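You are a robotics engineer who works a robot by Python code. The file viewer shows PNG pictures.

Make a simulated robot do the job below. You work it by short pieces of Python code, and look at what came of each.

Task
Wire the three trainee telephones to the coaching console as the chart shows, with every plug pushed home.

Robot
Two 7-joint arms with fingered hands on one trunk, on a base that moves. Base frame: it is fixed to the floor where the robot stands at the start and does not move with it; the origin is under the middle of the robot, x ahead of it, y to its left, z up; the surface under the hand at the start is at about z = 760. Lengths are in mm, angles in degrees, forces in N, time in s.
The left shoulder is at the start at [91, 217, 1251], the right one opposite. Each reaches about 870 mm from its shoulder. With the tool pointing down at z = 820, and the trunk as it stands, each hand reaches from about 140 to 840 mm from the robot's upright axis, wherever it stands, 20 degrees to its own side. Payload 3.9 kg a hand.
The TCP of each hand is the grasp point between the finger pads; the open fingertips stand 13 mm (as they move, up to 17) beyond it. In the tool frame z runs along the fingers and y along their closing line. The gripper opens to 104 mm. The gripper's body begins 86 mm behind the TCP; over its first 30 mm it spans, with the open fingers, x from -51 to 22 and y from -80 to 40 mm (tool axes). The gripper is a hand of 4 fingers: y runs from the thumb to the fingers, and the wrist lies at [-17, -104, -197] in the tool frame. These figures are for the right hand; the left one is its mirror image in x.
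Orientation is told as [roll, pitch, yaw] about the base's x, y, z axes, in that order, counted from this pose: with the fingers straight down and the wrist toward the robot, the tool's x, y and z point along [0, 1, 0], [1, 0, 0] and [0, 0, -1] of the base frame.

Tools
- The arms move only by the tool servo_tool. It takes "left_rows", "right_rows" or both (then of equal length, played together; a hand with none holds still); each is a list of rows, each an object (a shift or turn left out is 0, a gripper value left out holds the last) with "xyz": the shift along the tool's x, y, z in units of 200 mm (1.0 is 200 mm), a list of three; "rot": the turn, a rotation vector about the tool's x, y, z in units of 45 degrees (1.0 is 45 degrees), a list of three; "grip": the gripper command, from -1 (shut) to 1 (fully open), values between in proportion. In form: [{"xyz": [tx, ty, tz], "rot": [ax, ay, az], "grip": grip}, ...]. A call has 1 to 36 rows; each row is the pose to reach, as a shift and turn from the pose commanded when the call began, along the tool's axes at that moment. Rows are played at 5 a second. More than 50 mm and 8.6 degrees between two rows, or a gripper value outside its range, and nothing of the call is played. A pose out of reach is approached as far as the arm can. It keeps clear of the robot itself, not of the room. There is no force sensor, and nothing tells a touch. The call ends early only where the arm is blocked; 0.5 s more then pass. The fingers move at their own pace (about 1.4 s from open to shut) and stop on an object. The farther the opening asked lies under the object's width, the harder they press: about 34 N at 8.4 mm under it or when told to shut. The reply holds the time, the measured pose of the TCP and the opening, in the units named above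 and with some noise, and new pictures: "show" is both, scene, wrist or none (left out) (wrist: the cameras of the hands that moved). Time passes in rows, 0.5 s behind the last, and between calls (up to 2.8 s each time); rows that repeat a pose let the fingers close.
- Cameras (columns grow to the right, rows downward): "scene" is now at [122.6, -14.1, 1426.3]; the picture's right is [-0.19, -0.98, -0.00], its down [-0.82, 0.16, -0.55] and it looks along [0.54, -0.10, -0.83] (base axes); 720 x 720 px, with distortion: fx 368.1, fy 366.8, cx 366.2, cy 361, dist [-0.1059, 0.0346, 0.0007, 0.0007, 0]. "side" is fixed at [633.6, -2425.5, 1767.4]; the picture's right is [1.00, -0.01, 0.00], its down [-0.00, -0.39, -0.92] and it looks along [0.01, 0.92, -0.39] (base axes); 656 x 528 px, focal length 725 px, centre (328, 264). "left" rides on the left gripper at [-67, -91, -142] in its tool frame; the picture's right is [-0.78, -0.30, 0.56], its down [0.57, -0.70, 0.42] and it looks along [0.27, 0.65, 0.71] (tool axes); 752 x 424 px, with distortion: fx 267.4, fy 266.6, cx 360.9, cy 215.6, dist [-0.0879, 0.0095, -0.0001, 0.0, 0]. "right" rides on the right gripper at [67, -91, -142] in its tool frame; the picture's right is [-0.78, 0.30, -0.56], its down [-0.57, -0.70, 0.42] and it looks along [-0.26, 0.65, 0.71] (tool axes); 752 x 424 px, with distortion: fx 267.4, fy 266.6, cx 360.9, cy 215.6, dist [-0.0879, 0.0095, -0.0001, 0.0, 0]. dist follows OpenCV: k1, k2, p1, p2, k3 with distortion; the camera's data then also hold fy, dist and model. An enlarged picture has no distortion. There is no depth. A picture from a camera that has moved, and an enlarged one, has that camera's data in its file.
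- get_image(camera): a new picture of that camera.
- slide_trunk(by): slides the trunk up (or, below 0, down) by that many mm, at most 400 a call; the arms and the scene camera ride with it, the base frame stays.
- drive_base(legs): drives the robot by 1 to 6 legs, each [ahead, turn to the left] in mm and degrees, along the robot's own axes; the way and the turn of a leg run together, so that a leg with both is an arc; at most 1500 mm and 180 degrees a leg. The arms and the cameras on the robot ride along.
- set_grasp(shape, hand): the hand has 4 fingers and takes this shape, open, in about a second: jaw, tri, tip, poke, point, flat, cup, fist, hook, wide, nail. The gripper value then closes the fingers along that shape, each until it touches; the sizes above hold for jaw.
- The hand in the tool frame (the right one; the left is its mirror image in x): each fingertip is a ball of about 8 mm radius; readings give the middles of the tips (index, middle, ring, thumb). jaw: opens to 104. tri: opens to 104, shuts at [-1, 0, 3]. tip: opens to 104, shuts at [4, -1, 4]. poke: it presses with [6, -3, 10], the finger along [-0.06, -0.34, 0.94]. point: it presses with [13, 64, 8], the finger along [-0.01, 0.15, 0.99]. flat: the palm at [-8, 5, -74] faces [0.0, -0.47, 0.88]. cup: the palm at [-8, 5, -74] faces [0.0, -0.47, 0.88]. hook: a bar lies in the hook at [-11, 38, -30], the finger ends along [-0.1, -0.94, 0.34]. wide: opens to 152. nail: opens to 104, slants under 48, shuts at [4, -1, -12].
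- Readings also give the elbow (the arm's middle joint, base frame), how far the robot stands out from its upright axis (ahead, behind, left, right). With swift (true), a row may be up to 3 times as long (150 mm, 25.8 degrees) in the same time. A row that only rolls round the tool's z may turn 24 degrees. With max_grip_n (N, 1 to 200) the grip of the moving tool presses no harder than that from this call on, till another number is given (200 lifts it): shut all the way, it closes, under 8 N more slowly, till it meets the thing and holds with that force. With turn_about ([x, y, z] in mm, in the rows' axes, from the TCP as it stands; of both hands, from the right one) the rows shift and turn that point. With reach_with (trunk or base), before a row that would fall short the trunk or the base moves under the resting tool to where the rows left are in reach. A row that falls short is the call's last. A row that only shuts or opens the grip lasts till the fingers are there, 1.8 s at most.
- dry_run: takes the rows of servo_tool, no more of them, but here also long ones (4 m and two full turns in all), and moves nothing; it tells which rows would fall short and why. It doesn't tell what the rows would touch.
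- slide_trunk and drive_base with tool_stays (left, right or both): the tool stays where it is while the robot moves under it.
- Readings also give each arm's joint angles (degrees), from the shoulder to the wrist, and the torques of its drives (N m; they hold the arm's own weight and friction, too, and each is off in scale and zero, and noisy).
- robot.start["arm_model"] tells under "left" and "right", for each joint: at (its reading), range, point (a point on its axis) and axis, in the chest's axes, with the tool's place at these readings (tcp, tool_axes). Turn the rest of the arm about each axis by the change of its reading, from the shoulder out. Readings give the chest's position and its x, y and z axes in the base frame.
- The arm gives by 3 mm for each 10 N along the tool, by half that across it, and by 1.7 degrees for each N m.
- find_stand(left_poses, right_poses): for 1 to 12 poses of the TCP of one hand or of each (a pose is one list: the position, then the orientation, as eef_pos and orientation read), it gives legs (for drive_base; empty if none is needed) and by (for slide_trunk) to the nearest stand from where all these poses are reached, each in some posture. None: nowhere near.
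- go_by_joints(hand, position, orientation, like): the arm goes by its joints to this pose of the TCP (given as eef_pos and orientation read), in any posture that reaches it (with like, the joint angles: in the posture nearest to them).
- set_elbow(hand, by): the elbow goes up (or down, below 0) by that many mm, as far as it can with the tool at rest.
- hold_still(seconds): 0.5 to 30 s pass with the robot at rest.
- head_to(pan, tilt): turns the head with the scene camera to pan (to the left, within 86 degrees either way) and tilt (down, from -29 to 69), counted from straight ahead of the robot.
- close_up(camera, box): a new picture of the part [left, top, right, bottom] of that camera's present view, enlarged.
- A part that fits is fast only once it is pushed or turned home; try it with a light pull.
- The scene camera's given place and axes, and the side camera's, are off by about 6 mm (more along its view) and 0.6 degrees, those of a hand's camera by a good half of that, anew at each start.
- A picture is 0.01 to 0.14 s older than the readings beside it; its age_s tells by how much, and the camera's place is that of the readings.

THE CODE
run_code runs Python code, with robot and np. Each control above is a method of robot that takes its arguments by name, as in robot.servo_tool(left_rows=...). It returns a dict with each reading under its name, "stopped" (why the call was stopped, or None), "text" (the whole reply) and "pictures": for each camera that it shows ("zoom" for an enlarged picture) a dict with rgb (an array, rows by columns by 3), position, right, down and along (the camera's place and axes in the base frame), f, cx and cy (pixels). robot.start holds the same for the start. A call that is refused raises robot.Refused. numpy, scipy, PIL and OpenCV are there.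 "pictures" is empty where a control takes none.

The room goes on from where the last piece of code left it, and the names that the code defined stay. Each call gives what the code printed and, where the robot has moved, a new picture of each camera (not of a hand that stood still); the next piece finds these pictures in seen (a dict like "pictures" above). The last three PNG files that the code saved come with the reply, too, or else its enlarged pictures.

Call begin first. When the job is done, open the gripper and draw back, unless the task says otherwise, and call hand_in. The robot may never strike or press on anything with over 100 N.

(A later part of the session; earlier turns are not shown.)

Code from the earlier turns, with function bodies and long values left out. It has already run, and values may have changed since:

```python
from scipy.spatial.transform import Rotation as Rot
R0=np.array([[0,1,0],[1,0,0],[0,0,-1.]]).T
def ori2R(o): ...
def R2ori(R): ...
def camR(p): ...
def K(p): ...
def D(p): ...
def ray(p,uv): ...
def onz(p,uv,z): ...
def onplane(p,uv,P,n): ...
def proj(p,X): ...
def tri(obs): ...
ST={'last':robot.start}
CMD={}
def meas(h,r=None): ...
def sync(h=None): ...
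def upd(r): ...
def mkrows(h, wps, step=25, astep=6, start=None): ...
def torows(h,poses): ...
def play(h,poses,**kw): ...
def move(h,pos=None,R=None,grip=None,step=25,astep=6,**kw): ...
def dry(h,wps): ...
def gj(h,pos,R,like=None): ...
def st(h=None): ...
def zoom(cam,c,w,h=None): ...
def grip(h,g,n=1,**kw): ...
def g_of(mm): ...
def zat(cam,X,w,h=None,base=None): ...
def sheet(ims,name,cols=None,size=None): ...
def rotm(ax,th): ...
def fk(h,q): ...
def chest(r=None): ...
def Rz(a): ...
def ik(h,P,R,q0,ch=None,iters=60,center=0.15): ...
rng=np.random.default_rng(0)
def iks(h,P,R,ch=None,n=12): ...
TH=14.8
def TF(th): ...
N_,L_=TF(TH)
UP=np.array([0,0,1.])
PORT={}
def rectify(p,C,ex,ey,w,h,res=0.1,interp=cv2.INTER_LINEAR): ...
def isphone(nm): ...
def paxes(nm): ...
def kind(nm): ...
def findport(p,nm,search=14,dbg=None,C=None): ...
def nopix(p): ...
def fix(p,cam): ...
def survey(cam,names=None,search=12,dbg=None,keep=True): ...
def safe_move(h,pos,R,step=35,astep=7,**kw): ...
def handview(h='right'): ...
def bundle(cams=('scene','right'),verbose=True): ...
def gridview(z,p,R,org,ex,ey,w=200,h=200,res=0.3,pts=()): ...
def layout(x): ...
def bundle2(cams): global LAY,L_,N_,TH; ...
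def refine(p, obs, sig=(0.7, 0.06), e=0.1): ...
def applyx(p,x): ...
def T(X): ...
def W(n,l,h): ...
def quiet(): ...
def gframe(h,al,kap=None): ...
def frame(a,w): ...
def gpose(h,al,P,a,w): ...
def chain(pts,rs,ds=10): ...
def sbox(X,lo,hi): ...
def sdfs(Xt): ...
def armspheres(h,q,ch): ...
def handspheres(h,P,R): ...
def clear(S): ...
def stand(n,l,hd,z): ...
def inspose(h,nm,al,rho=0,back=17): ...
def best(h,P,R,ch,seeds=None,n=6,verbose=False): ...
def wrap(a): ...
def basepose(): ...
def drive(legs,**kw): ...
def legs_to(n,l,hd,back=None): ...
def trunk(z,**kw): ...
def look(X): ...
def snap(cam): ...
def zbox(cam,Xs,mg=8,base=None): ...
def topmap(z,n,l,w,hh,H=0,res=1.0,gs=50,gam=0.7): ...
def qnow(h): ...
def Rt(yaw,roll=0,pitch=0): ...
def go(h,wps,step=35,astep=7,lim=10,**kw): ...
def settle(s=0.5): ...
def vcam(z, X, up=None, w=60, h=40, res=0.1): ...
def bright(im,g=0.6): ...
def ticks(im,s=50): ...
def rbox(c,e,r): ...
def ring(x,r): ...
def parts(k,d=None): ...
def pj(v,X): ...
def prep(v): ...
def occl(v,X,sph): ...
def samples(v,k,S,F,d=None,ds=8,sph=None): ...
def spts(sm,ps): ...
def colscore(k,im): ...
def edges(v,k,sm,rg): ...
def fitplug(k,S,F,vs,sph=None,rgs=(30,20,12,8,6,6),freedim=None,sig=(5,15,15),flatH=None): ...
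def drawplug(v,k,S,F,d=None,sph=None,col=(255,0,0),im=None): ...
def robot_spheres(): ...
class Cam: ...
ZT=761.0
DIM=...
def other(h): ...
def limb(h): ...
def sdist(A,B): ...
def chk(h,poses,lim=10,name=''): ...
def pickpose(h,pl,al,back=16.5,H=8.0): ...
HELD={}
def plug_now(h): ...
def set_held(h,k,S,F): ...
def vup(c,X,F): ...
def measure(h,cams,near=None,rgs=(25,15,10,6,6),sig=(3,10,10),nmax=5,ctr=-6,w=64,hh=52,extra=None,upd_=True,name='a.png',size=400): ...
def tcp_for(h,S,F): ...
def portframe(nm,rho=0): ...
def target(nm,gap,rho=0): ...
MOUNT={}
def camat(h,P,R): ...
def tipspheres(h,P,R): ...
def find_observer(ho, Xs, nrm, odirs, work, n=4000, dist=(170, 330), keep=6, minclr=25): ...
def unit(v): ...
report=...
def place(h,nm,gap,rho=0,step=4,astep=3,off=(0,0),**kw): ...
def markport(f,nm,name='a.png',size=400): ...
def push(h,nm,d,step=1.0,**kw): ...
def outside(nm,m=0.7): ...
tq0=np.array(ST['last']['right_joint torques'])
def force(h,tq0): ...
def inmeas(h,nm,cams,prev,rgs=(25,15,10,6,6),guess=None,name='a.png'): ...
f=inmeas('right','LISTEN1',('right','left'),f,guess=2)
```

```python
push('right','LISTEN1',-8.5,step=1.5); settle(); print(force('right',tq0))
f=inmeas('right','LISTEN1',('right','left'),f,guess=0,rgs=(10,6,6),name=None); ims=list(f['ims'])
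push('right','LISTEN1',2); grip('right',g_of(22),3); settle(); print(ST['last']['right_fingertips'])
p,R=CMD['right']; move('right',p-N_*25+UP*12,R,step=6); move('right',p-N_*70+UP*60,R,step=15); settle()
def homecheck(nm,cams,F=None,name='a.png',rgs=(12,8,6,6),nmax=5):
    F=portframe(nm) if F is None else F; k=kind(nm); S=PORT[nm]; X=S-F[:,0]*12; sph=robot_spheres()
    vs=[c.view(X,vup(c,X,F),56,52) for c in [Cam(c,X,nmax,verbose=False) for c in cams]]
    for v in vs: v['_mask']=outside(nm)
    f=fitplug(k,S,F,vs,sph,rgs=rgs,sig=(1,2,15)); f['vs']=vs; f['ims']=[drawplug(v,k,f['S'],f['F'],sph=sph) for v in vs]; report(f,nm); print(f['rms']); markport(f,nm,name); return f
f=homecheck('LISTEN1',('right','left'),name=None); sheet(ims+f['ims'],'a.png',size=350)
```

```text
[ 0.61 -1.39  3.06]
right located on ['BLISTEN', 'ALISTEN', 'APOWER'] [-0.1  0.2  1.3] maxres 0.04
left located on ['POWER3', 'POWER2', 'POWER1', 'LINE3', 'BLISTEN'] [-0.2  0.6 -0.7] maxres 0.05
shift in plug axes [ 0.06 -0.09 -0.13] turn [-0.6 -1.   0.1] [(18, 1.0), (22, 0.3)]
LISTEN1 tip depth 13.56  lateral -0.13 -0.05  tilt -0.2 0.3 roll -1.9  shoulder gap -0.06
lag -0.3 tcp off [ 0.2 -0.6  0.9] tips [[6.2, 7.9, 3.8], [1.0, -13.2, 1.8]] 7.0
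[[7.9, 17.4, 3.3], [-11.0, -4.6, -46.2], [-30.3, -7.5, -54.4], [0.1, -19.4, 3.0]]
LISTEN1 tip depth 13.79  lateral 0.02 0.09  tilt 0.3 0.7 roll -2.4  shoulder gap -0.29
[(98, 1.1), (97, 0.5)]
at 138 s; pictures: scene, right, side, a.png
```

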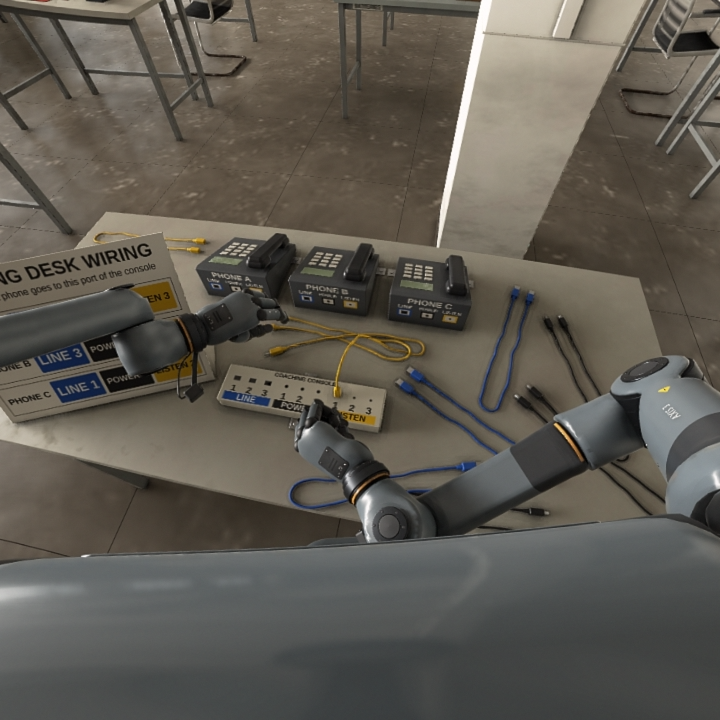

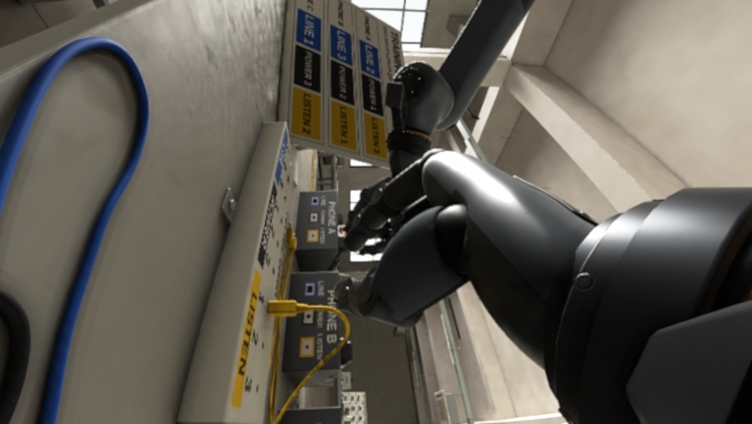

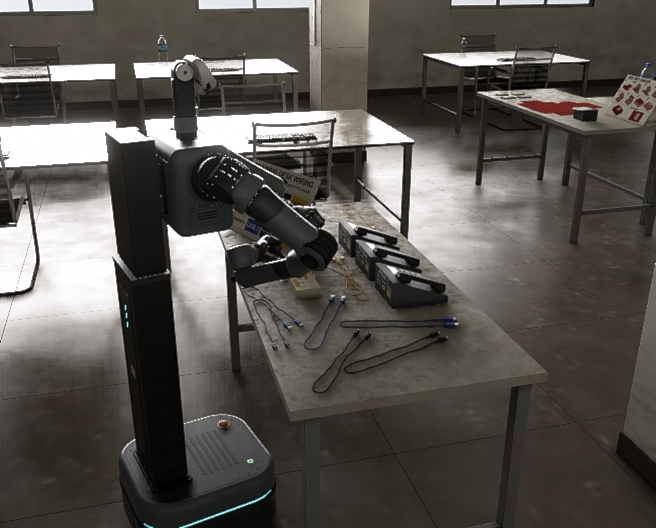

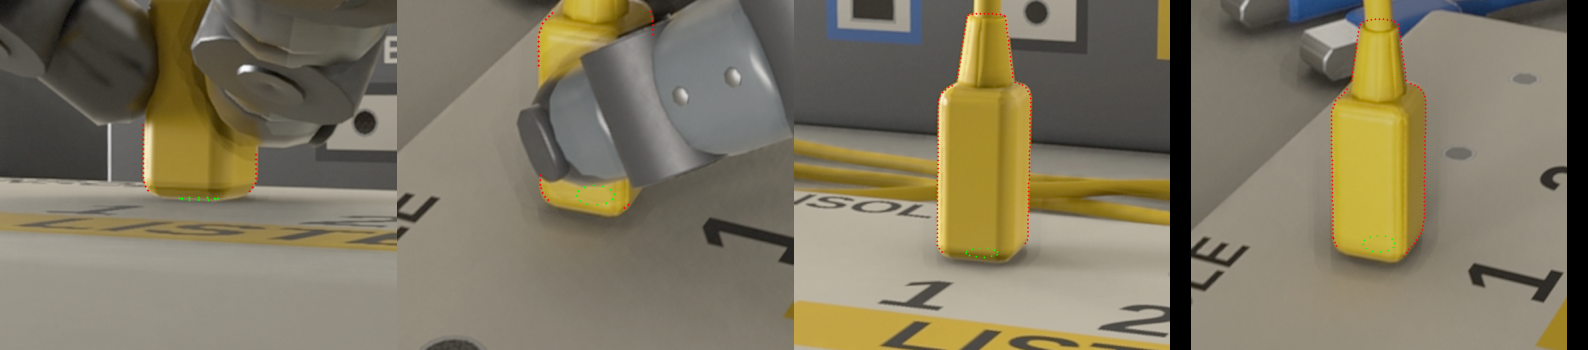

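```python
DONE={'LISTEN1':f}
p,R=CMD['right']; go('right',[(p+UP*110-L_*60,R)])
p,R=CMD['left']; go('left',[(p+UP*100,R),(W(-70,170,340),Rt(10))]); settle()
def scan(n,l,w,hh,cam='scene',res=0.5,H=6,gs=20,name='map.png'):
    z=zbox(cam,[W(n+i*hh/2,l+j*w/2,H) for i in(1,-1) for j in(1,-1)],3); im=topmap(z,n,l,w,hh,H,res,gs)
    if name: sheet([im],name)
    return im
scan(120,-20,500,240)
for nm in('BLISTEN','CLISTEN'):
  for al in(57,70):
    for rho in(0,20,40):
        P,R=inspose('right',nm,al,rho); b=best('right',P,R,chest(),[qnow('right')],n=8)
        print(nm,al,rho,round(clear(handspheres('right',P,R))[0]),None if b is None else ('m %.0f clr %.0f %s'%b[1:4],b[4].round().tolist()))
```

```text
DRY: 4 right hand would fall short: row 3, 4 (row 3: the arm would meet the robot's body; short by 8.0 mm and 0.0 degrees; the last pose is in reach with the trunk moved by 50.0 mm; with reach_with the robot looks for a place from which the rows are in reach)
DRY: 14 left hand would fall short: row 8 (row 8: joint 3 at its end (1 is at the shoulder); short by 14.0 mm and 4.0 degrees; another posture of the arm reaches the last pose; with reach_with the robot looks for a place from which the rows are in reach)
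BLISTEN 57 0 15 None
BLISTEN 57 20 15 ('m 34 clr 107 B', [79.0, 11.0, -100.0, 46.0, -105.0, 72.0, 12.0])
BLISTEN 57 40 15 ('m 50 clr 104 B', [74.0, 27.0, -94.0, 63.0, -109.0, 55.0, 18.0])
BLISTEN 70 0 11 None
BLISTEN 70 20 11 ('m 34 clr 101 B', [73.0, 11.0, -83.0, 37.0, -109.0, 79.0, -8.0])
BLISTEN 70 40 11 ('m 51 clr 97 B', [70.0, 28.0, -87.0, 57.0, -98.0, 59.0, -6.0])
CLISTEN 57 0 15 ('m 26 clr 116 C', [78.0, 38.0, -116.0, 94.0, 62.0, -83.0, -146.0])
CLISTEN 57 20 15 ('m 43 clr 107 C', [68.0, 52.0, -93.0, 85.0, -121.0, 69.0, 13.0])
CLISTEN 57 40 15 ('m 49 clr 105 C', [68.0, 63.0, -98.0, 90.0, -112.0, 44.0, 11.0])
CLISTEN 70 0 11 ('m 33 clr 100 C', [79.0, 36.0, -107.0, 66.0, -103.0, 82.0, -3.0])
CLISTEN 70 20 11 ('m 47 clr 101 C', [72.0, 52.0, -97.0, 77.0, -104.0, 68.0, -6.0])
CLISTEN 70 40 11 ('m 52 clr 102 C', [43.0, 59.0, -60.0, 82.0, -110.0, 63.0, -21.0])
at 139 s; pictures: scene, side, map.png
```

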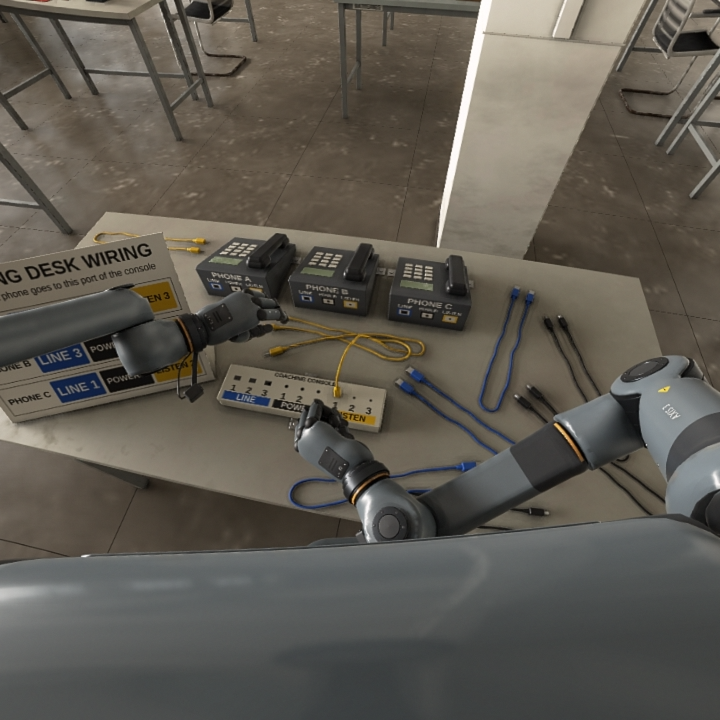

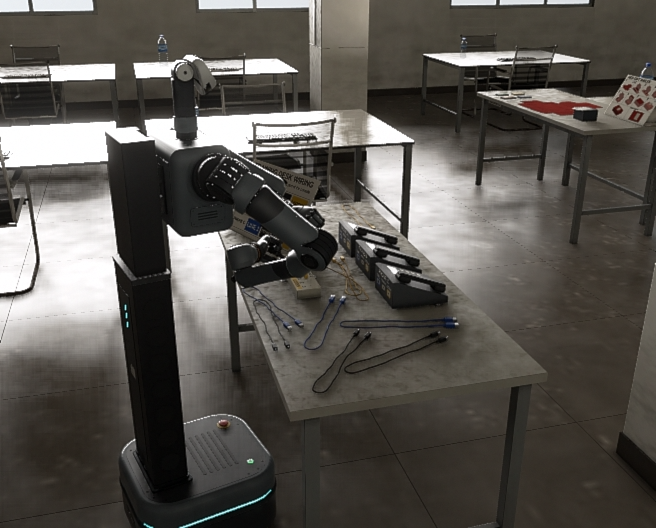

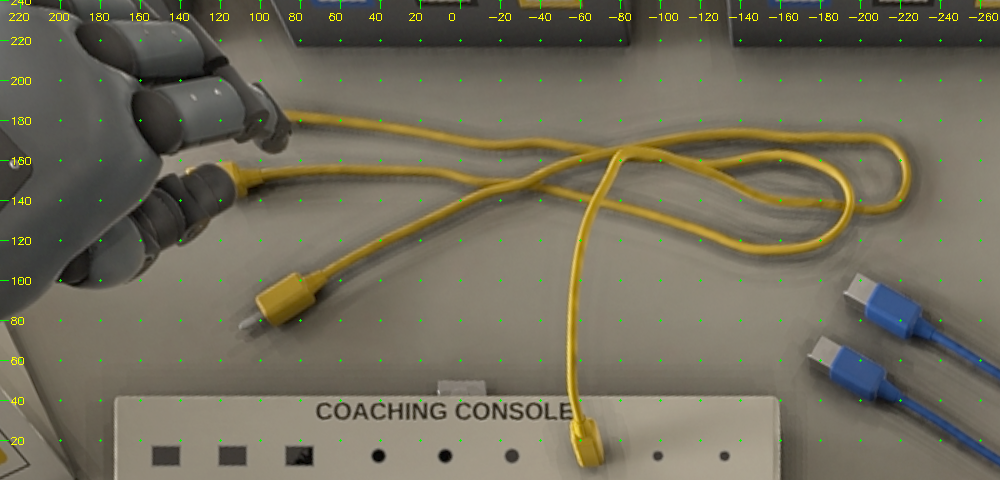

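```python
def bodyclear(h,q,ch=None):
    ch=ch or chest(); c,C=ch; p,Q,pts,axs=fk(h,q)
    S=np.concatenate([armspheres(h,q,ch)[9:],handspheres(h,C@p+c,C@Q)]); X=(S[:,:3]-c)@C
    d=np.minimum(sbox(X,(-130,-150,-230),(135,150,90)),sbox(X,(-60,-80,90),(150,80,270))); return (d-S[:,3]).min()
def jpath(h,q1,q0=None,n=25,ch=None):
    q0=qnow(h) if q0 is None else q0; ch=ch or chest(); c,C=ch; B=limb(other(h)); w=[1e9]*4
    for t in np.linspace(0,1,n):
        q=q0+(q1-q0)*t; p,Q,_,_=fk(h,q); S=np.concatenate([handspheres(h,C@p+c,C@Q),armspheres(h,q,ch)])
        w=np.minimum(w,[clear(S)[0],sdist(S,B),bodyclear(h,q,ch),(T(S[:,:3])[:,2]-S[:,3]).min()])
    return w.round()
def transit(h,P,R,like,lim=25,minH=120):
    q,err,m,_=ik(h,P,R,like)
    w=jpath(h,q); print('transit',h,q.round(),'err %.1f m %.0f'%(err,m),'env,other,body,H',w)
    if err>3 or w[0]<lim or w[1]<lim or w[3]<minH: print('  not done'); return None
    return gj(h,P,R,like=q)
trunk(1300); st()
print(bodyclear('right',qnow('right')))
PL=dict(k='LISTEN',S=W(84,98,6),F=frame(L_*30-N_*16,UP))
def locate(pl,cams=('scene',),rgs=(35,25,15,8,6,6),name='a.png',nmax=4,flat=True,sig=(5,15,8)):
    X=pl['S']-pl['F'][:,0]*11; sph=robot_spheres(); cs=[Cam(c,X,nmax,verbose=False) for c in cams]
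    vs=[c.view(X,vup(c,X,pl['F']),70,40) for c in cs]
    f=fitplug(pl['k'],pl['S'],pl['F'],vs,sph,rgs=rgs,flatH=DIM[pl['k']][1]/2 if flat is True else flat or None,sig=sig); F=f['F']
    print('plug at',T(f['S']).round(1),'dir %.1f'%np.degrees(np.arctan2(F[:,0]@L_,F[:,0]@N_)),'pitch %.1f roll %.1f'%(np.degrees(np.arcsin(F[2,0])),np.degrees(np.arcsin(F[2,2]))),f['rms'])
    f['ims']=[drawplug(v,pl['k'],f['S'],F,sph=sph) for v in vs]
    if name: sheet(f['ims'],name,size=300)
    return f
P,R=pickpose('right',PL,60); best('right',P,R,chest(),[qnow('right')],n=12,verbose=True)
print('left park'); best('left',W(-70,170,380),Rt(10),chest(),[qnow('left')],n=12,verbose=True)
quiet()
```

```text
left [626.3, -64.8, 953.0] [20.1, -36.2, -43.1] gap 22.8 q [46.7, 74.6, -75.0, 99.2, -155.2, -22.2, -150.3] elb [180.0, 82.5, 1259.9]
right [508.0, -234.0, 941.8] [-56.5, -20.7, 102.9] gap 23.1 q [42.8, 39.7, -111.5, 117.7, -57.5, -75.4, 59.5] elb [620.9, -633.9, 1126.5]
t 140.3 base [211.3, -443.2, 28.7] chest [213.7, -441.1, 1297.5] head [-4.2, 58.5]
3.7971771472529525
  m 33 clr 101 console [  58.   11.  -86.   47. -131.   23.  -99.] [ -44. -314.  385.]
  m 30 clr 82 console [ 37.   7. -71.  58.  13. -33.  90.] [-111. -336.  310.]
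  m 24 clr 90 console [ 31.   1. -58.  57.  10. -36.  77.] [-141. -324.  294.]
left park
  m 8 clr 389 chart [  53.  125.  -54.  136.  -88.   42. -144.] [-484.  276.  679.]
  m 8 clr 389 chart [  56.  125.  -56.  136.  -89.   43. -144.] [-485.  277.  676.]
at 140 s; pictures: scene, right, left, side, n.png
```

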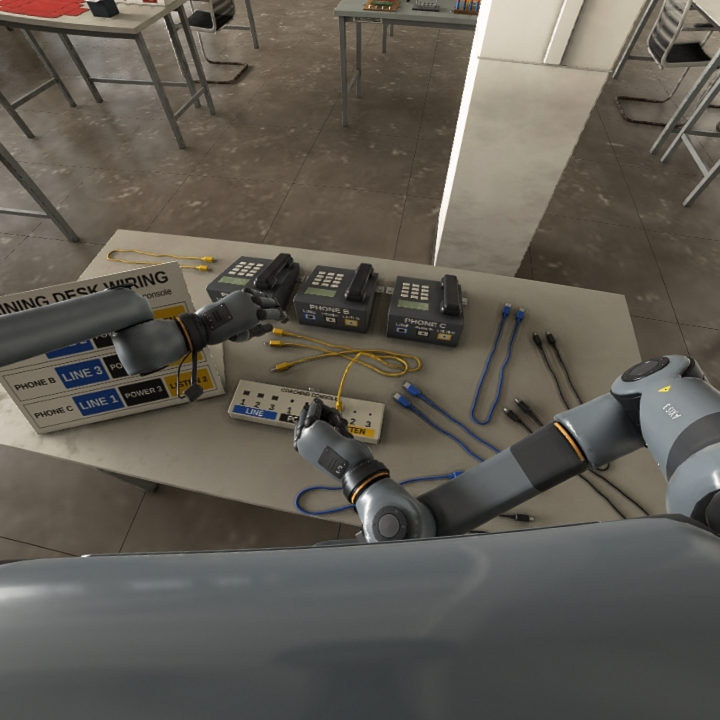

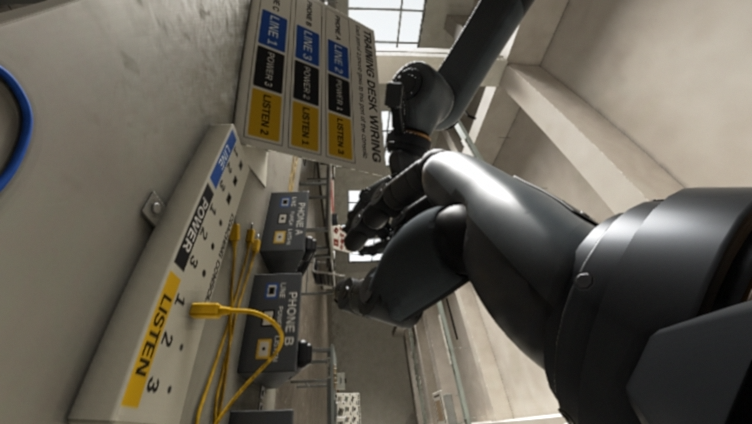

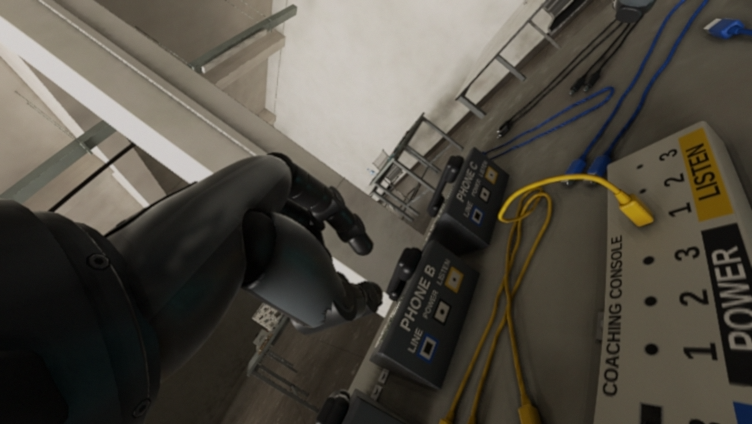

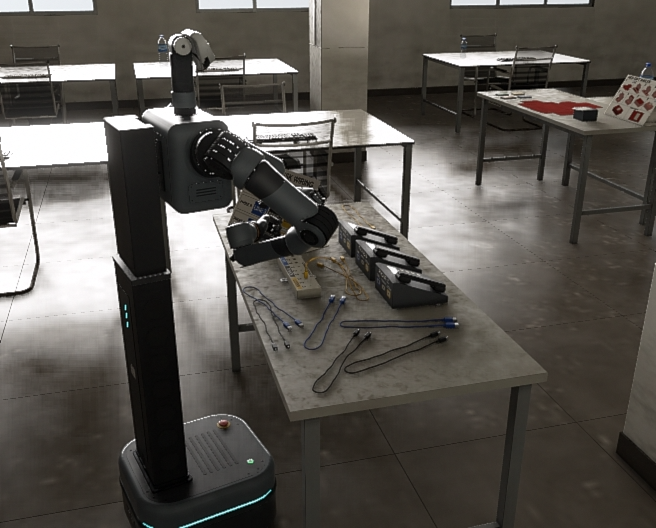

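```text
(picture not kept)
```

```python
p,R=CMD['left']; go('left',[(W(0,190,350),R)]); settle()
PL=locate(PL)
P,R=pickpose('right',PL,60,H=7)
qp=ik('right',P,R,[58,11,-86,47,-131,23,-99])[0]
r=transit('right',P+UP*190-L_*90,R,qp); st('right')
```

```text
plug at [84.7 98.8  4.2] dir 117.3 pitch -7.4 roll -3.1 [(147, 0.9)]
transit right [  76.   46.  -89.   95. -125.   38.  -84.] err 0.0 m 39 env,other,body,H [118. 171.   4. 143.]
right [657.4, -131.3, 960.9] [29.3, 7.6, 28.7] gap 23.1 q [75.3, 45.5, -88.2, 95.1, -125.5, 37.7, -84.5] elb [688.0, -575.4, 1283.5]
t 145.9 base [211.3, -443.2, 28.7] chest [213.6, -441.1, 1298.2] head [-4.2, 58.5]
at 146 s; pictures: scene, right, left, side, a.png
```

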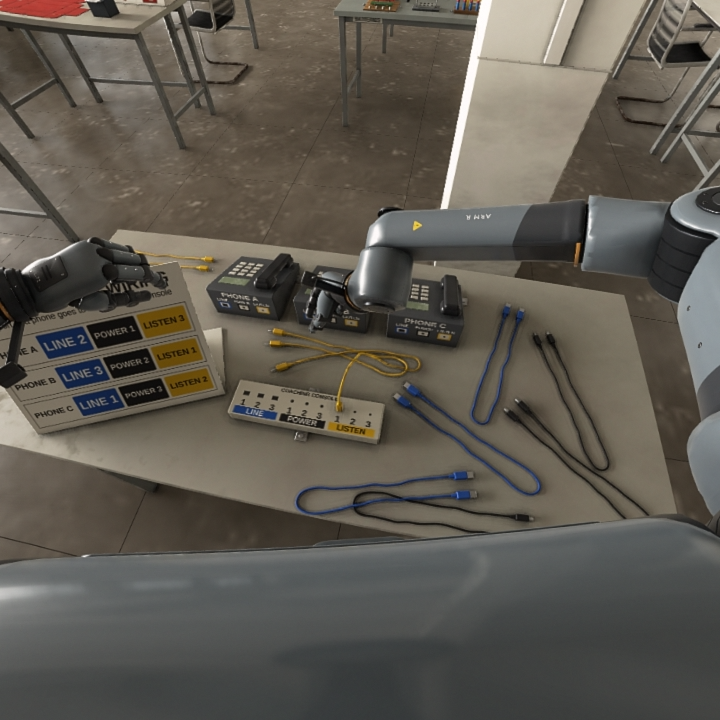

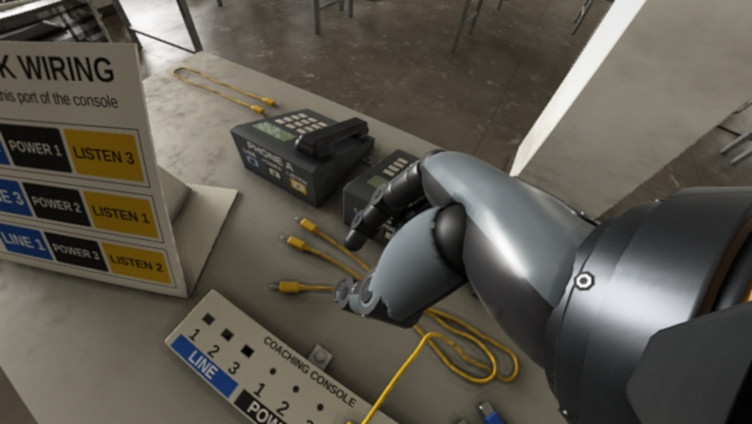

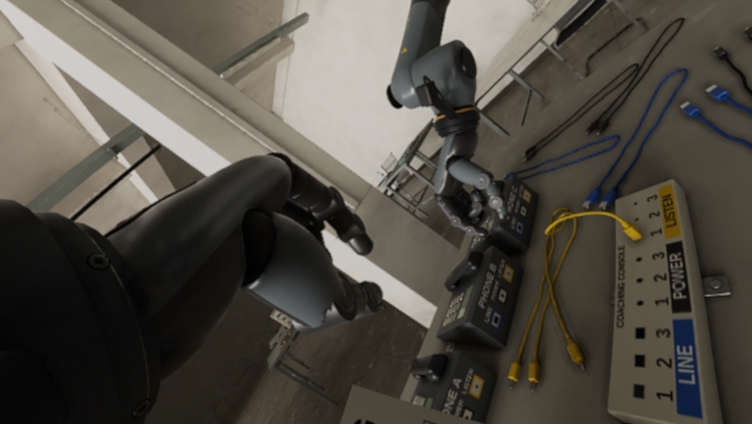

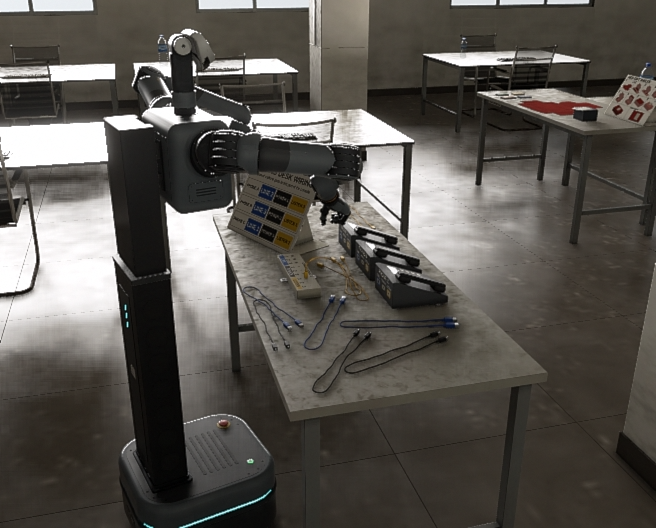

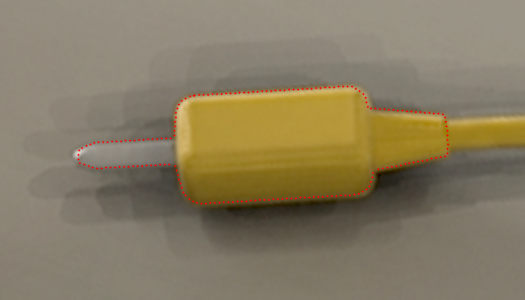

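```python
print('held u',HELD['right']['F'][:,2])
KAP=18.0
def gframe(h,al,kap=None):
    s=1 if h=='right' else -1; k=np.radians(KAP if kap is None else kap); al=np.radians(al)
    e1=np.array([s*np.cos(k),-np.sin(k),0]); z=np.array([0,0,1.])
    a=np.sin(al)*e1+np.cos(al)*z; w=(np.cos(al)*e1-np.sin(al)*z)*np.sign(al)
    return np.array([s*3.8,-1.5,3.5]),np.stack([a,w,np.cross(a,w)],1)
MT={h:[MOUNT[h][0]] for h in MOUNT}
def logmount(h):
    p,R=meas(h); b=snap(h); MT[h].append(R.T@(b['position']-p)); MOUNT[h]=(np.mean(MT[h],0),)+MOUNT[h][1:]
def tcp_est(h,near=None):
    logmount(h); c=Cam(h,near,4,verbose=False); b=applyx(c.base,c.x); p,R=meas(h); pc=b['position']-R@MOUNT[h][0]
    w=0.7 if c.n>=2 else 0.5; return pc*w+p*(1-w)
def pick(h,pl,al,back=18,H=7.0,open_=19,force_=22,hover=40,approach=True):
    P,R=pickpose(h,pl,al,back,H); wd=pl.get('wd',DIM[pl['k']][2])
    grip(h,g_of(open_+wd-12),2)
    if approach and go(h,[(P+UP*hover,R)],lim=5) is None: return None
    move(h,P+UP*14,R,step=10); settle(); e=tcp_est(h,P)-CMD[h][0]; print('tcp error',e.round(1))
    CMD[h]=(CMD[h][0]+e,CMD[h][1])
    move(h,P,R,step=3); settle(); print('at table: off',(meas(h)[0]-P).round(1),ST['last'][h+'_fingertips'][::3])
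    grip(h,-1,3,max_grip_n=force_); print('closed: off',(meas(h)[0]-P).round(1),ST['last'][h+'_fingertips'][::3],ST['last'][h+'_finger_gap'])
    set_held(h,pl['k'],pl['S'],pl['F'])
    move(h,P+UP*6,R,step=2); move(h,P+UP*30,R,step=6); settle(); print('lifted',ST['last'][h+'_fingertips'][::3],ST['last'][h+'_finger_gap']); logmount(h)
    return True
def pinchinfo(h):
    g=HELD[h]; c,_=gframe(h,60); a=g['F'][:,0]; print('pinch in plug frame',(g['F'].T@(c-g['S'])).round(1),'alpha %.1f'%np.degrees(np.arccos(a[2])),'u',g['F'][:,2].round(2))
PL['F']=frame([*PL['F'][:2,0],0],UP); PL['S'][2]=ZT+6
PL=locate(PL,('scene','right','left'),rgs=(15,10,6,6),name=None,flat=False)
if pick('right',PL,60):
    f=measure('right',('right','left'),rgs=(35,25,15,10,6,6),nmax=4); pinchinfo('right')
```

```text
held u [0.29 0.95 0.15]
plug at [83.2 98.2  6.5] dir 122.1 pitch -0.3 roll -4.1 [(147, 1.0), (143, 0.9), (124, 1.0)]
tcp error [-0.9  1.5 -0.1]
at table: off [ 1.9 -0.2  1.8] [[8.0, 16.2, 3.7], [-0.1, -19.4, 2.9]]
closed: off [-0.   0.2  3.5] [[7.5, 10.9, 4.0], [-2.1, -8.9, 1.9]] 7.0
lifted [[7.5, 10.9, 4.0], [0.6, -11.9, 3.1]] 5.7
right located on ['LINE2', 'LINE1', 'ALISTEN', 'APOWER'] [-0.1 -0.6 -0.6] maxres 0.04
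left located on ['LINE2', 'LINE3', 'LINE1', 'POWER1'] [ 1.4  0.1 -0.1] maxres 0.06
shift in plug axes [-1.13 -3.08  0.94] turn [-2.1  2.3  0.4] [(93, 0.6), (88, 0.5)]
pinch in plug frame [-16.8   3.6  -1.5] alpha 60.3 u [0.32 0.94 0.05]
at 157 s; pictures: scene, right, side, a.png
```

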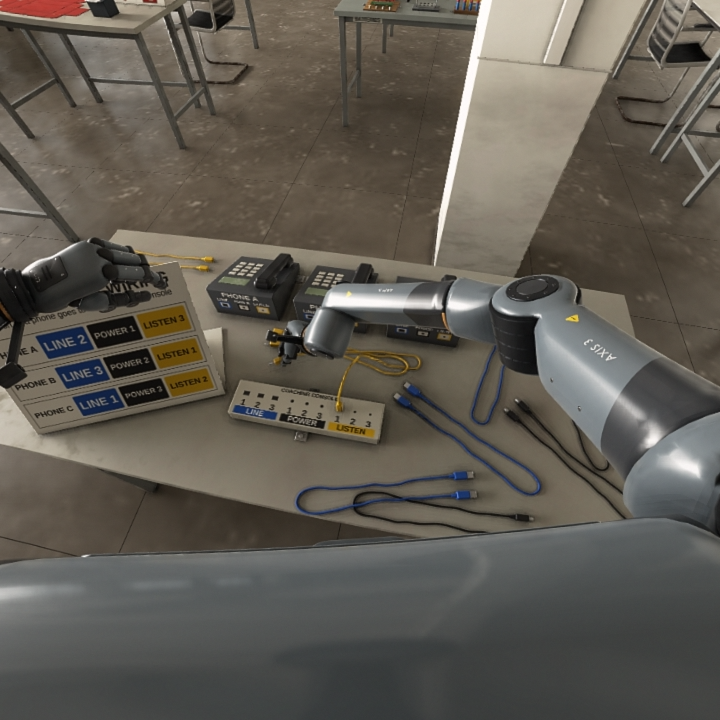

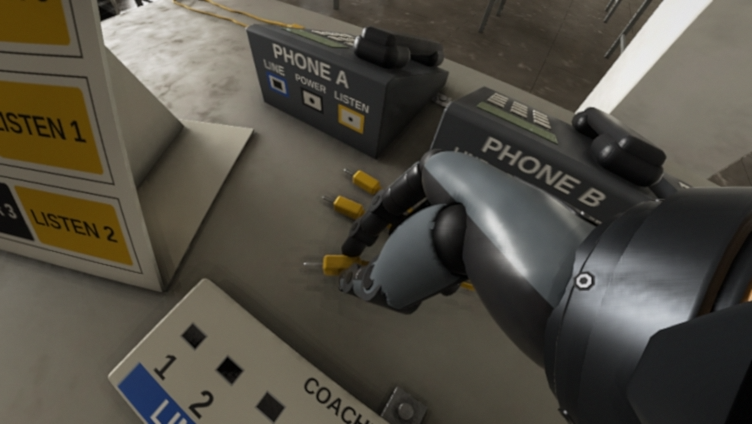

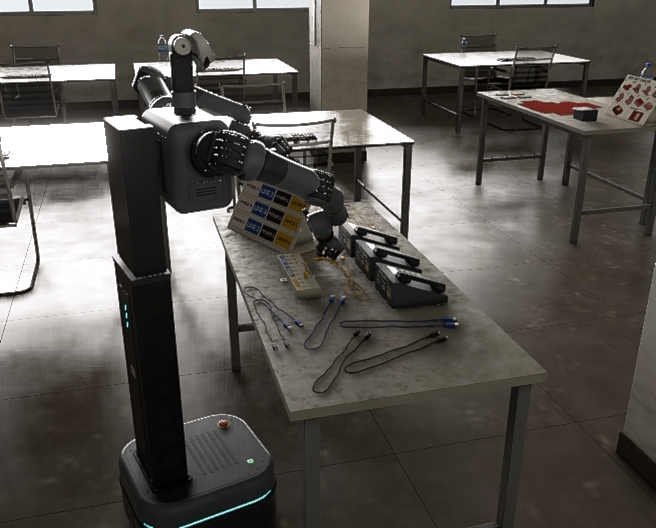

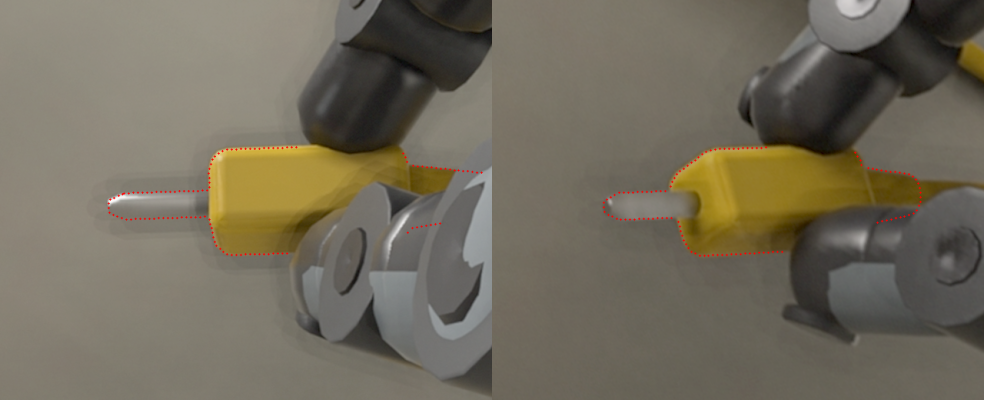

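```python
def workspheres(h,nm,rho,gaps=(15,-14)):
    out=[]
    for g in gaps:
        Pw,Rw=tcp_for(h,*target(nm,g,rho)); qw=ik(h,Pw,Rw,qnow(h),iters=10,center=0)[0]
        out+=[handspheres(h,Pw,Rw),tipspheres(h,Pw,Rw),armspheres(h,qw,chest())]
    return out
def find_observer(h,nm,rho,filt=None,n=8000,dist=(170,330),keep=5,minclr=25,minH=90,odirs=None,seeds=()):
    ho=other(h); S,F=target(nm,2,rho); Pw,Rw=tcp_for(h,S,F); X=PORT[nm]; Xs=np.array([X,S+F[:,0]*5,S]); nrm=-F[:,0]
    if odirs is None: odirs=[unit(X-camat(h,Pw,Rw)['position'])]
    work=np.concatenate(workspheres(h,nm,rho)); wk=np.concatenate(workspheres(h,nm,rho,(2,))); wk[:,3]+=1
    t,M,b=MOUNT[ho]; hd=basepose()[1]; cand=[]; s=1 if ho=='left' else -1; p0,R00=CMD[ho]
    for i in range(n):
        R=Rz(hd+rng.uniform(-110,110))@Rot.from_euler('xy',[rng.uniform(-70,70),rng.uniform(-75,25)],degrees=True).as_matrix()@R0
        d=np.array([s*rng.uniform(0.1,0.95),rng.uniform(-0.5,0.5),1]); d=R@M@unit(d); ds=rng.uniform(*dist)
        if not 0.25<-d@nrm<0.8: continue
        A=np.eye(3)*1e-3+(np.eye(3)-np.outer(d,d))*(220/ds)**2
        for o in odirs: A+=np.eye(3)-np.outer(o,o)
        B=np.linalg.inv(A); sc=1/np.sqrt(np.linalg.eigvalsh(F[:,1:].T@B@F[:,1:])[-1])
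        if sc<0.45: continue
        P=X-d*ds-R@t; v=dict(position=X-d*ds)
        if filt is not None and not filt(T(P),T(v['position'])): continue
        Hs=np.concatenate([handspheres(ho,P,R),tipspheres(ho,P,R)])
        if (Hs[:,2]-Hs[:,3]).min()-ZT<minH or occl(v,Xs,np.concatenate([wk,Hs])).any(): continue
        if clear(Hs)[0]<minclr or sdist(Hs,work)<minclr+10: continue
        line=X+np.linspace(0.04,1,30)[:,None]*(v['position']-X)
        if min(x.min() for x in sdfs(T(line)).values())<1: continue
        cand.append((min(sc,0.9)-np.degrees(Rot.from_matrix(R00.T@R).magnitude())/500,P,R,d,ds))
    cand.sort(key=lambda c:-c[0]); out=[]
    for sc,P,R,d,ds in cand[:60]:
      for q0 in [qnow(ho),*seeds]:
        q,err,m,pts=ik(ho,P,R,q0,iters=40)
        if err>3 or m<8: continue
        As=armspheres(ho,q,chest())
        if clear(As)[0]<minclr+15 or sdist(As,work)<minclr+20 or bodyclear(ho,q)<15 or occl(dict(position=X-d*ds),Xs,As).any(): continue
        out.append((sc+min(m,25)/150,P,R,q,d,ds)); break
    out.sort(key=lambda c:-c[0])
    for o in out[:keep]: print('obs %.2f'%o[0],T(o[1]).round(),(R2ori(o[2])-[0,0,TH]).round(),'cam',T(X-o[4]*o[5]).round(),o[3].round())
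    return out[:keep]
nm='BLISTEN'; RHO=25
Pt,Rtg=tcp_for('right',*target(nm,30,RHO)); p0,R0_=CMD['right']
r=go('right',[(p0+UP*110,R0_),(Pt+UP*100-N_*10,Rtg),(Pt,Rtg)],step=20,astep=6); settle(); st('right'); print(ST['last']['right_fingertips'][::3])
if r is not None: ob=find_observer('right',nm,RHO,filt=lambda P,C:P[1]>40 and C[1]>0)
```

```text
right [725.4, -156.2, 803.3] [20.2, 30.5, -96.3] gap 5.9 q [57.0, 9.9, -69.0, 47.0, -136.0, 77.8, 8.6] elb [600.1, -458.3, 1152.0]
t 164.5 base [211.3, -443.2, 28.7] chest [213.7, -441.0, 1300.8] head [-4.2, 58.5]
[[9.1, 10.6, 4.0], [0.3, -9.7, 3.5]]
at 164 s; pictures: scene, right, side
```

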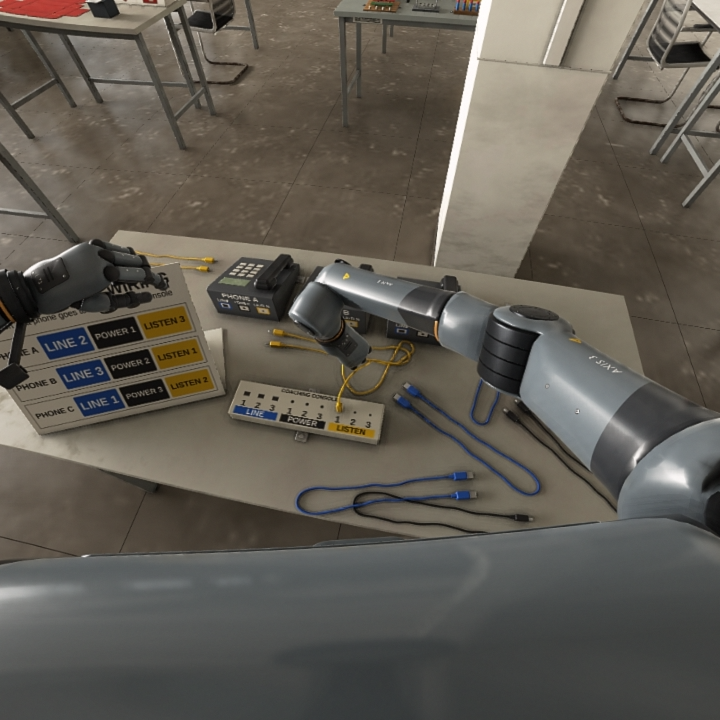

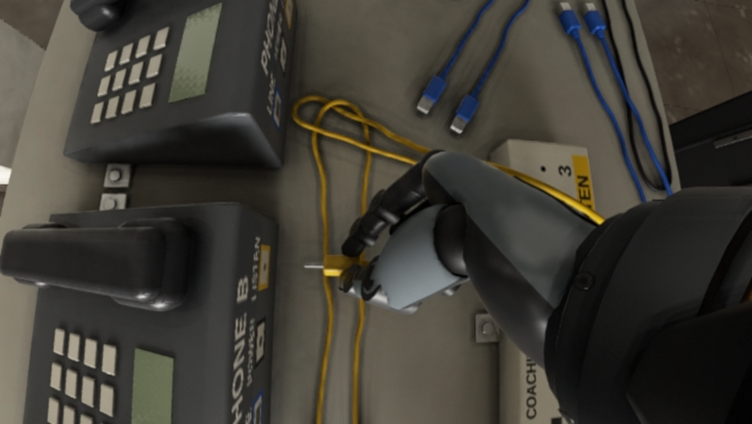

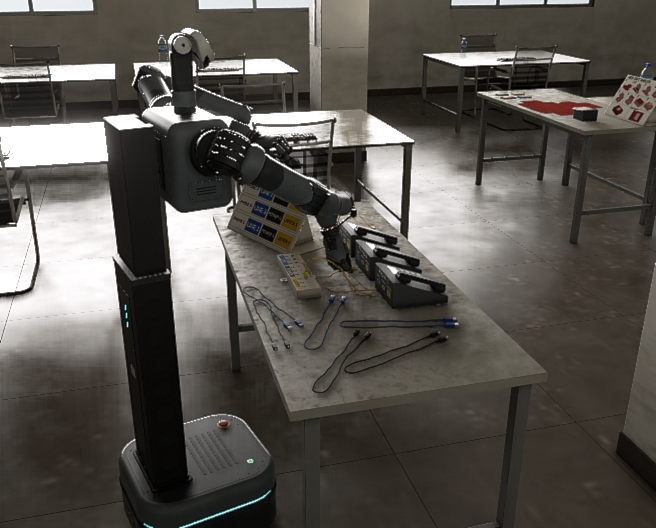

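```python
f=measure('right',('right','side'),near=PORT[nm],ctr=2,nmax=4,name=None); report(f,nm); ims=f['ims']; pinchinfo('right')
place('right',nm,8,RHO); settle()
f=measure('right',('right','side'),near=PORT[nm],ctr=2,nmax=4,rgs=(15,10,6,6),name=None); report(f,nm); markport(f,nm,None); sheet(ims+f['ims'],'a.png',size=320)
```

```text
right located on ['BLISTEN', 'BPOWER', 'CLINE', 'CPOWER'] [ 0.2  0.7 -0.7] maxres 0.07
side located on ['BLISTEN', 'BPOWER', 'BLINE', 'CLINE'] [-0.1 -0.1  0.1] maxres 0.05
shift in plug axes [2.89 0.8  2.16] turn [18.4  0.7  0.9] [(89, 1.6), (72, 1.2)]
BLISTEN tip depth -27.11  lateral 0.09 2.28  tilt 1.2 -0.0 roll 43.4  shoulder gap 40.61
pinch in plug frame [-19.6   1.8  -4.7] alpha 61.4 u [0.17 0.93 0.33]
right located on ['BLISTEN', 'BPOWER', 'LISTEN3'] [0.  1.4 0.2] maxres 0.02
side located on ['BLISTEN', 'BPOWER', 'BLINE', 'CLINE'] [-0.1 -0.1  0.1] maxres 0.08
shift in plug axes [ 0.4  -0.52  0.71] turn [22.   4.3 -6.2] [(93, 0.6), (85, 0.3)]
BLISTEN tip depth -7.71  lateral -1.34 -1.24  tilt -2.4 -7.1 roll 46.9  shoulder gap 21.10
at 167 s; pictures: scene, right, side, a.png
```

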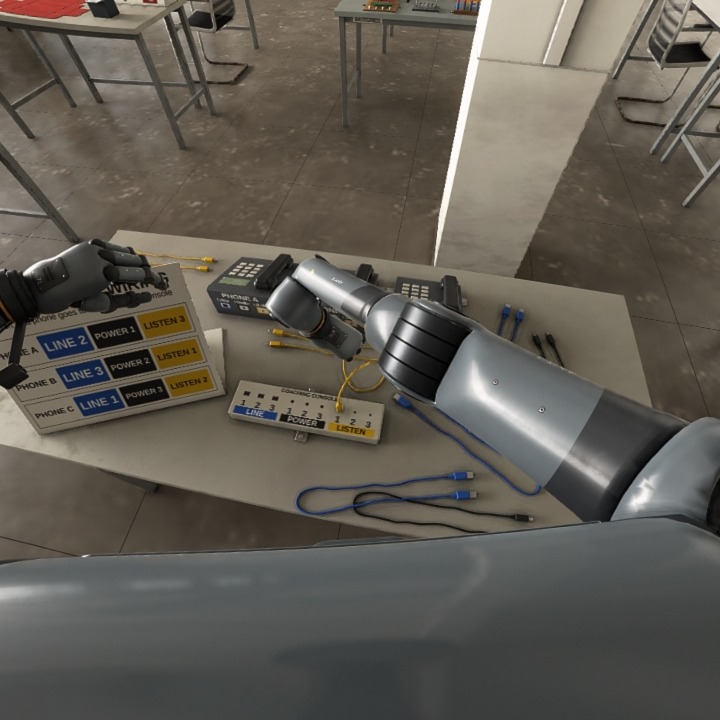

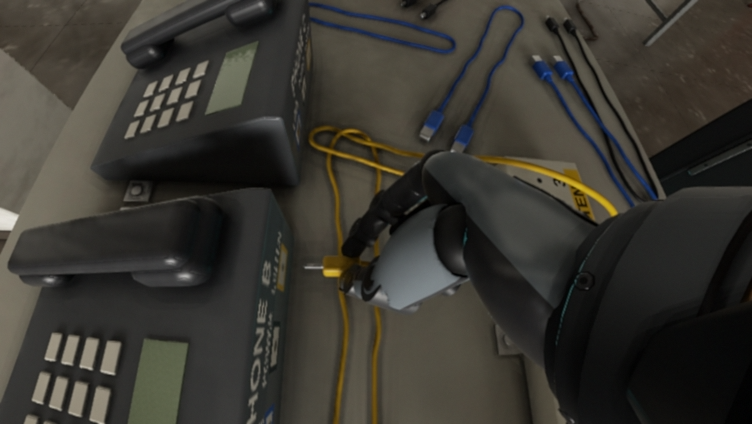

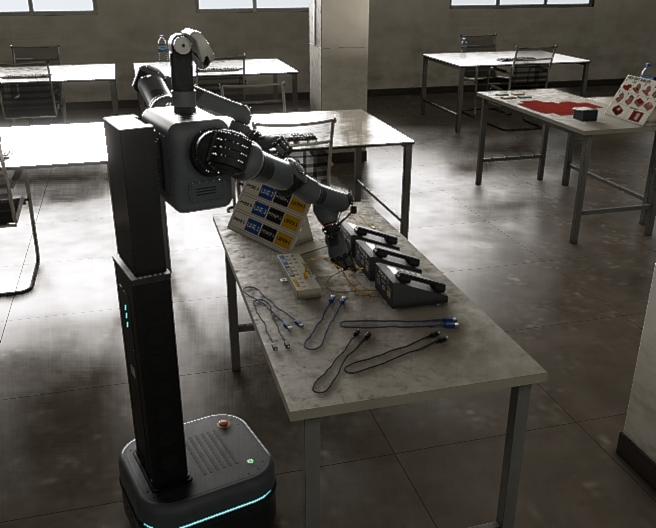

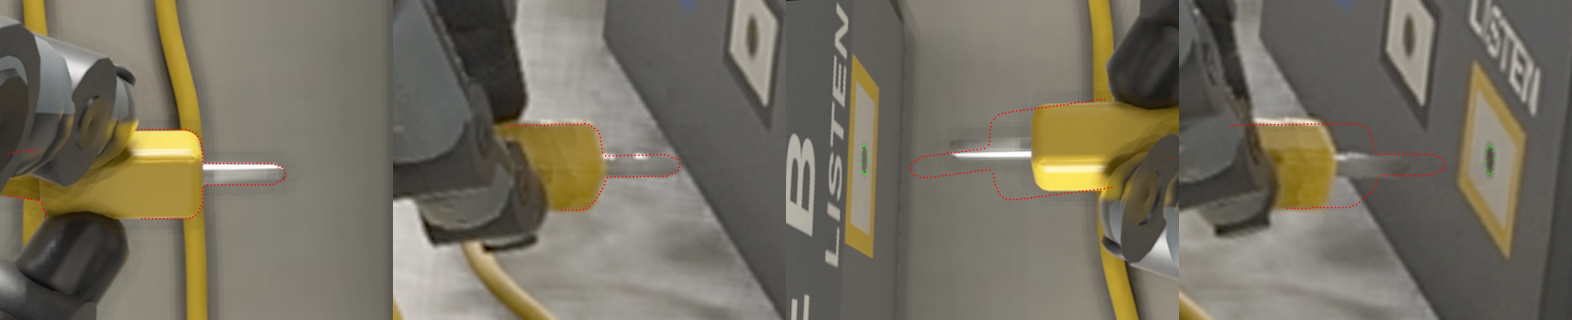

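```python
st('right'); print(ST['last']['right_fingertips']); print(T(meas('right')[0]),T(CMD['right'][0]),R2ori(CMD['right'][1]))
```

```text
right [736.7, -152.8, 803.7] [24.5, 17.8, -94.6] gap 5.9 q [63.9, -12.4, -42.6, 10.1, -164.6, 79.7, -4.5] elb [533.3, -368.9, 1180.8]
t 166.6 base [211.3, -443.2, 28.7] chest [214.2, -441.8, 1299.8] head [-4.2, 58.4]
[[9.1, 10.6, 4.0], [-11.1, -1.2, -55.6], [-29.8, -3.7, -64.2], [-0.2, -11.2, 3.2]]
[166.86 -50.97  42.7 ] [173.25 -46.58  42.91] [ 26.    12.76 -94.16]
at 167 s; pictures: none, as the robot has not moved
```

```python
def tcp_for(h,S,F):
    g=HELD[h]; Fh=g['F']
    if g['k']!='LINE' or g.get('nominal'): Fh=frame(Fh[:,0],gframe(h,60)[1][:,1])
    R=F@Fh.T; return S-R@g['S'],R
def free_ok(h,tol=2.8):
    e=np.linalg.norm(meas(h)[0]-CMD[h][0])
    if e>tol: print('!! hand is %.1f mm off its aim'%e,qnow(h))
    return e<=tol
# restore the held pose from the first (good) fit's values
g=HELD['right']; c,G=gframe('right',61); Fh=G@Rot.from_rotvec([15,0,0],degrees=True).as_matrix()
HELD['right']=dict(k='LISTEN',F=Fh,S=c-Fh@np.array([-18,2.2,-3]))
RHO=35
place('right',nm,25,RHO,step=8,astep=5); settle(); free_ok('right'); st('right')
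keep=CMD['right']; trunk(1230,tool_stays='right'); settle(); st('right'); print(meas('right')[0]-keep[0])
f=measure('right',('right','side'),near=PORT[nm],ctr=0,nmax=4,rgs=(35,25,15,10,6,6),sig=(3,10,25)); report(f,nm); pinchinfo('right')
```

```text
!! hand is 7.0 mm off its aim [  48.3   22.8  -65.3   64.1 -134.6   63.8    8.2]
right [723.5, -160.1, 802.7] [13.1, 46.8, -98.2] gap 7.1 q [48.3, 22.8, -65.3, 64.1, -134.6, 63.8, 8.2] elb [619.6, -531.6, 1132.1]
t 169.0 base [211.3, -443.2, 28.7] chest [212.7, -442.0, 1300.9] head [-4.2, 58.5]
right [723.2, -159.9, 802.8] [13.0, 46.8, -98.1] gap 7.1 q [51.5, 28.5, -63.0, 75.6, -131.5, 72.4, 11.0] elb [638.7, -550.4, 1086.6]
t 171.2 base [211.3, -443.2, 28.7] chest [213.9, -442.6, 1231.2] head [-4.2, 58.5]
[-4.68 -5.2  -0.84]
right located on ['BLISTEN', 'BPOWER', 'BLINE', 'CLINE'] [-0.5  0.6 -0.8] maxres 0.05
side located on ['BLISTEN', 'BPOWER', 'BLINE', 'CLINE'] [-0.1 -0.2  0.1] maxres 0.09
shift in plug axes [-0.81 -1.99 -3.83] turn [-12.6  11.2  -1. ] [(90, 0.6), (65, 1.7)]
BLISTEN tip depth -31.76  lateral 3.72 -2.39  tilt 7.9 -8.3 roll 42.6  shoulder gap 44.98
pinch in plug frame [-17.2   4.   -1.7] alpha 62.3 u [0.45 0.89 0.13]
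at 171 s; pictures: scene, right, left, side, a.png
```

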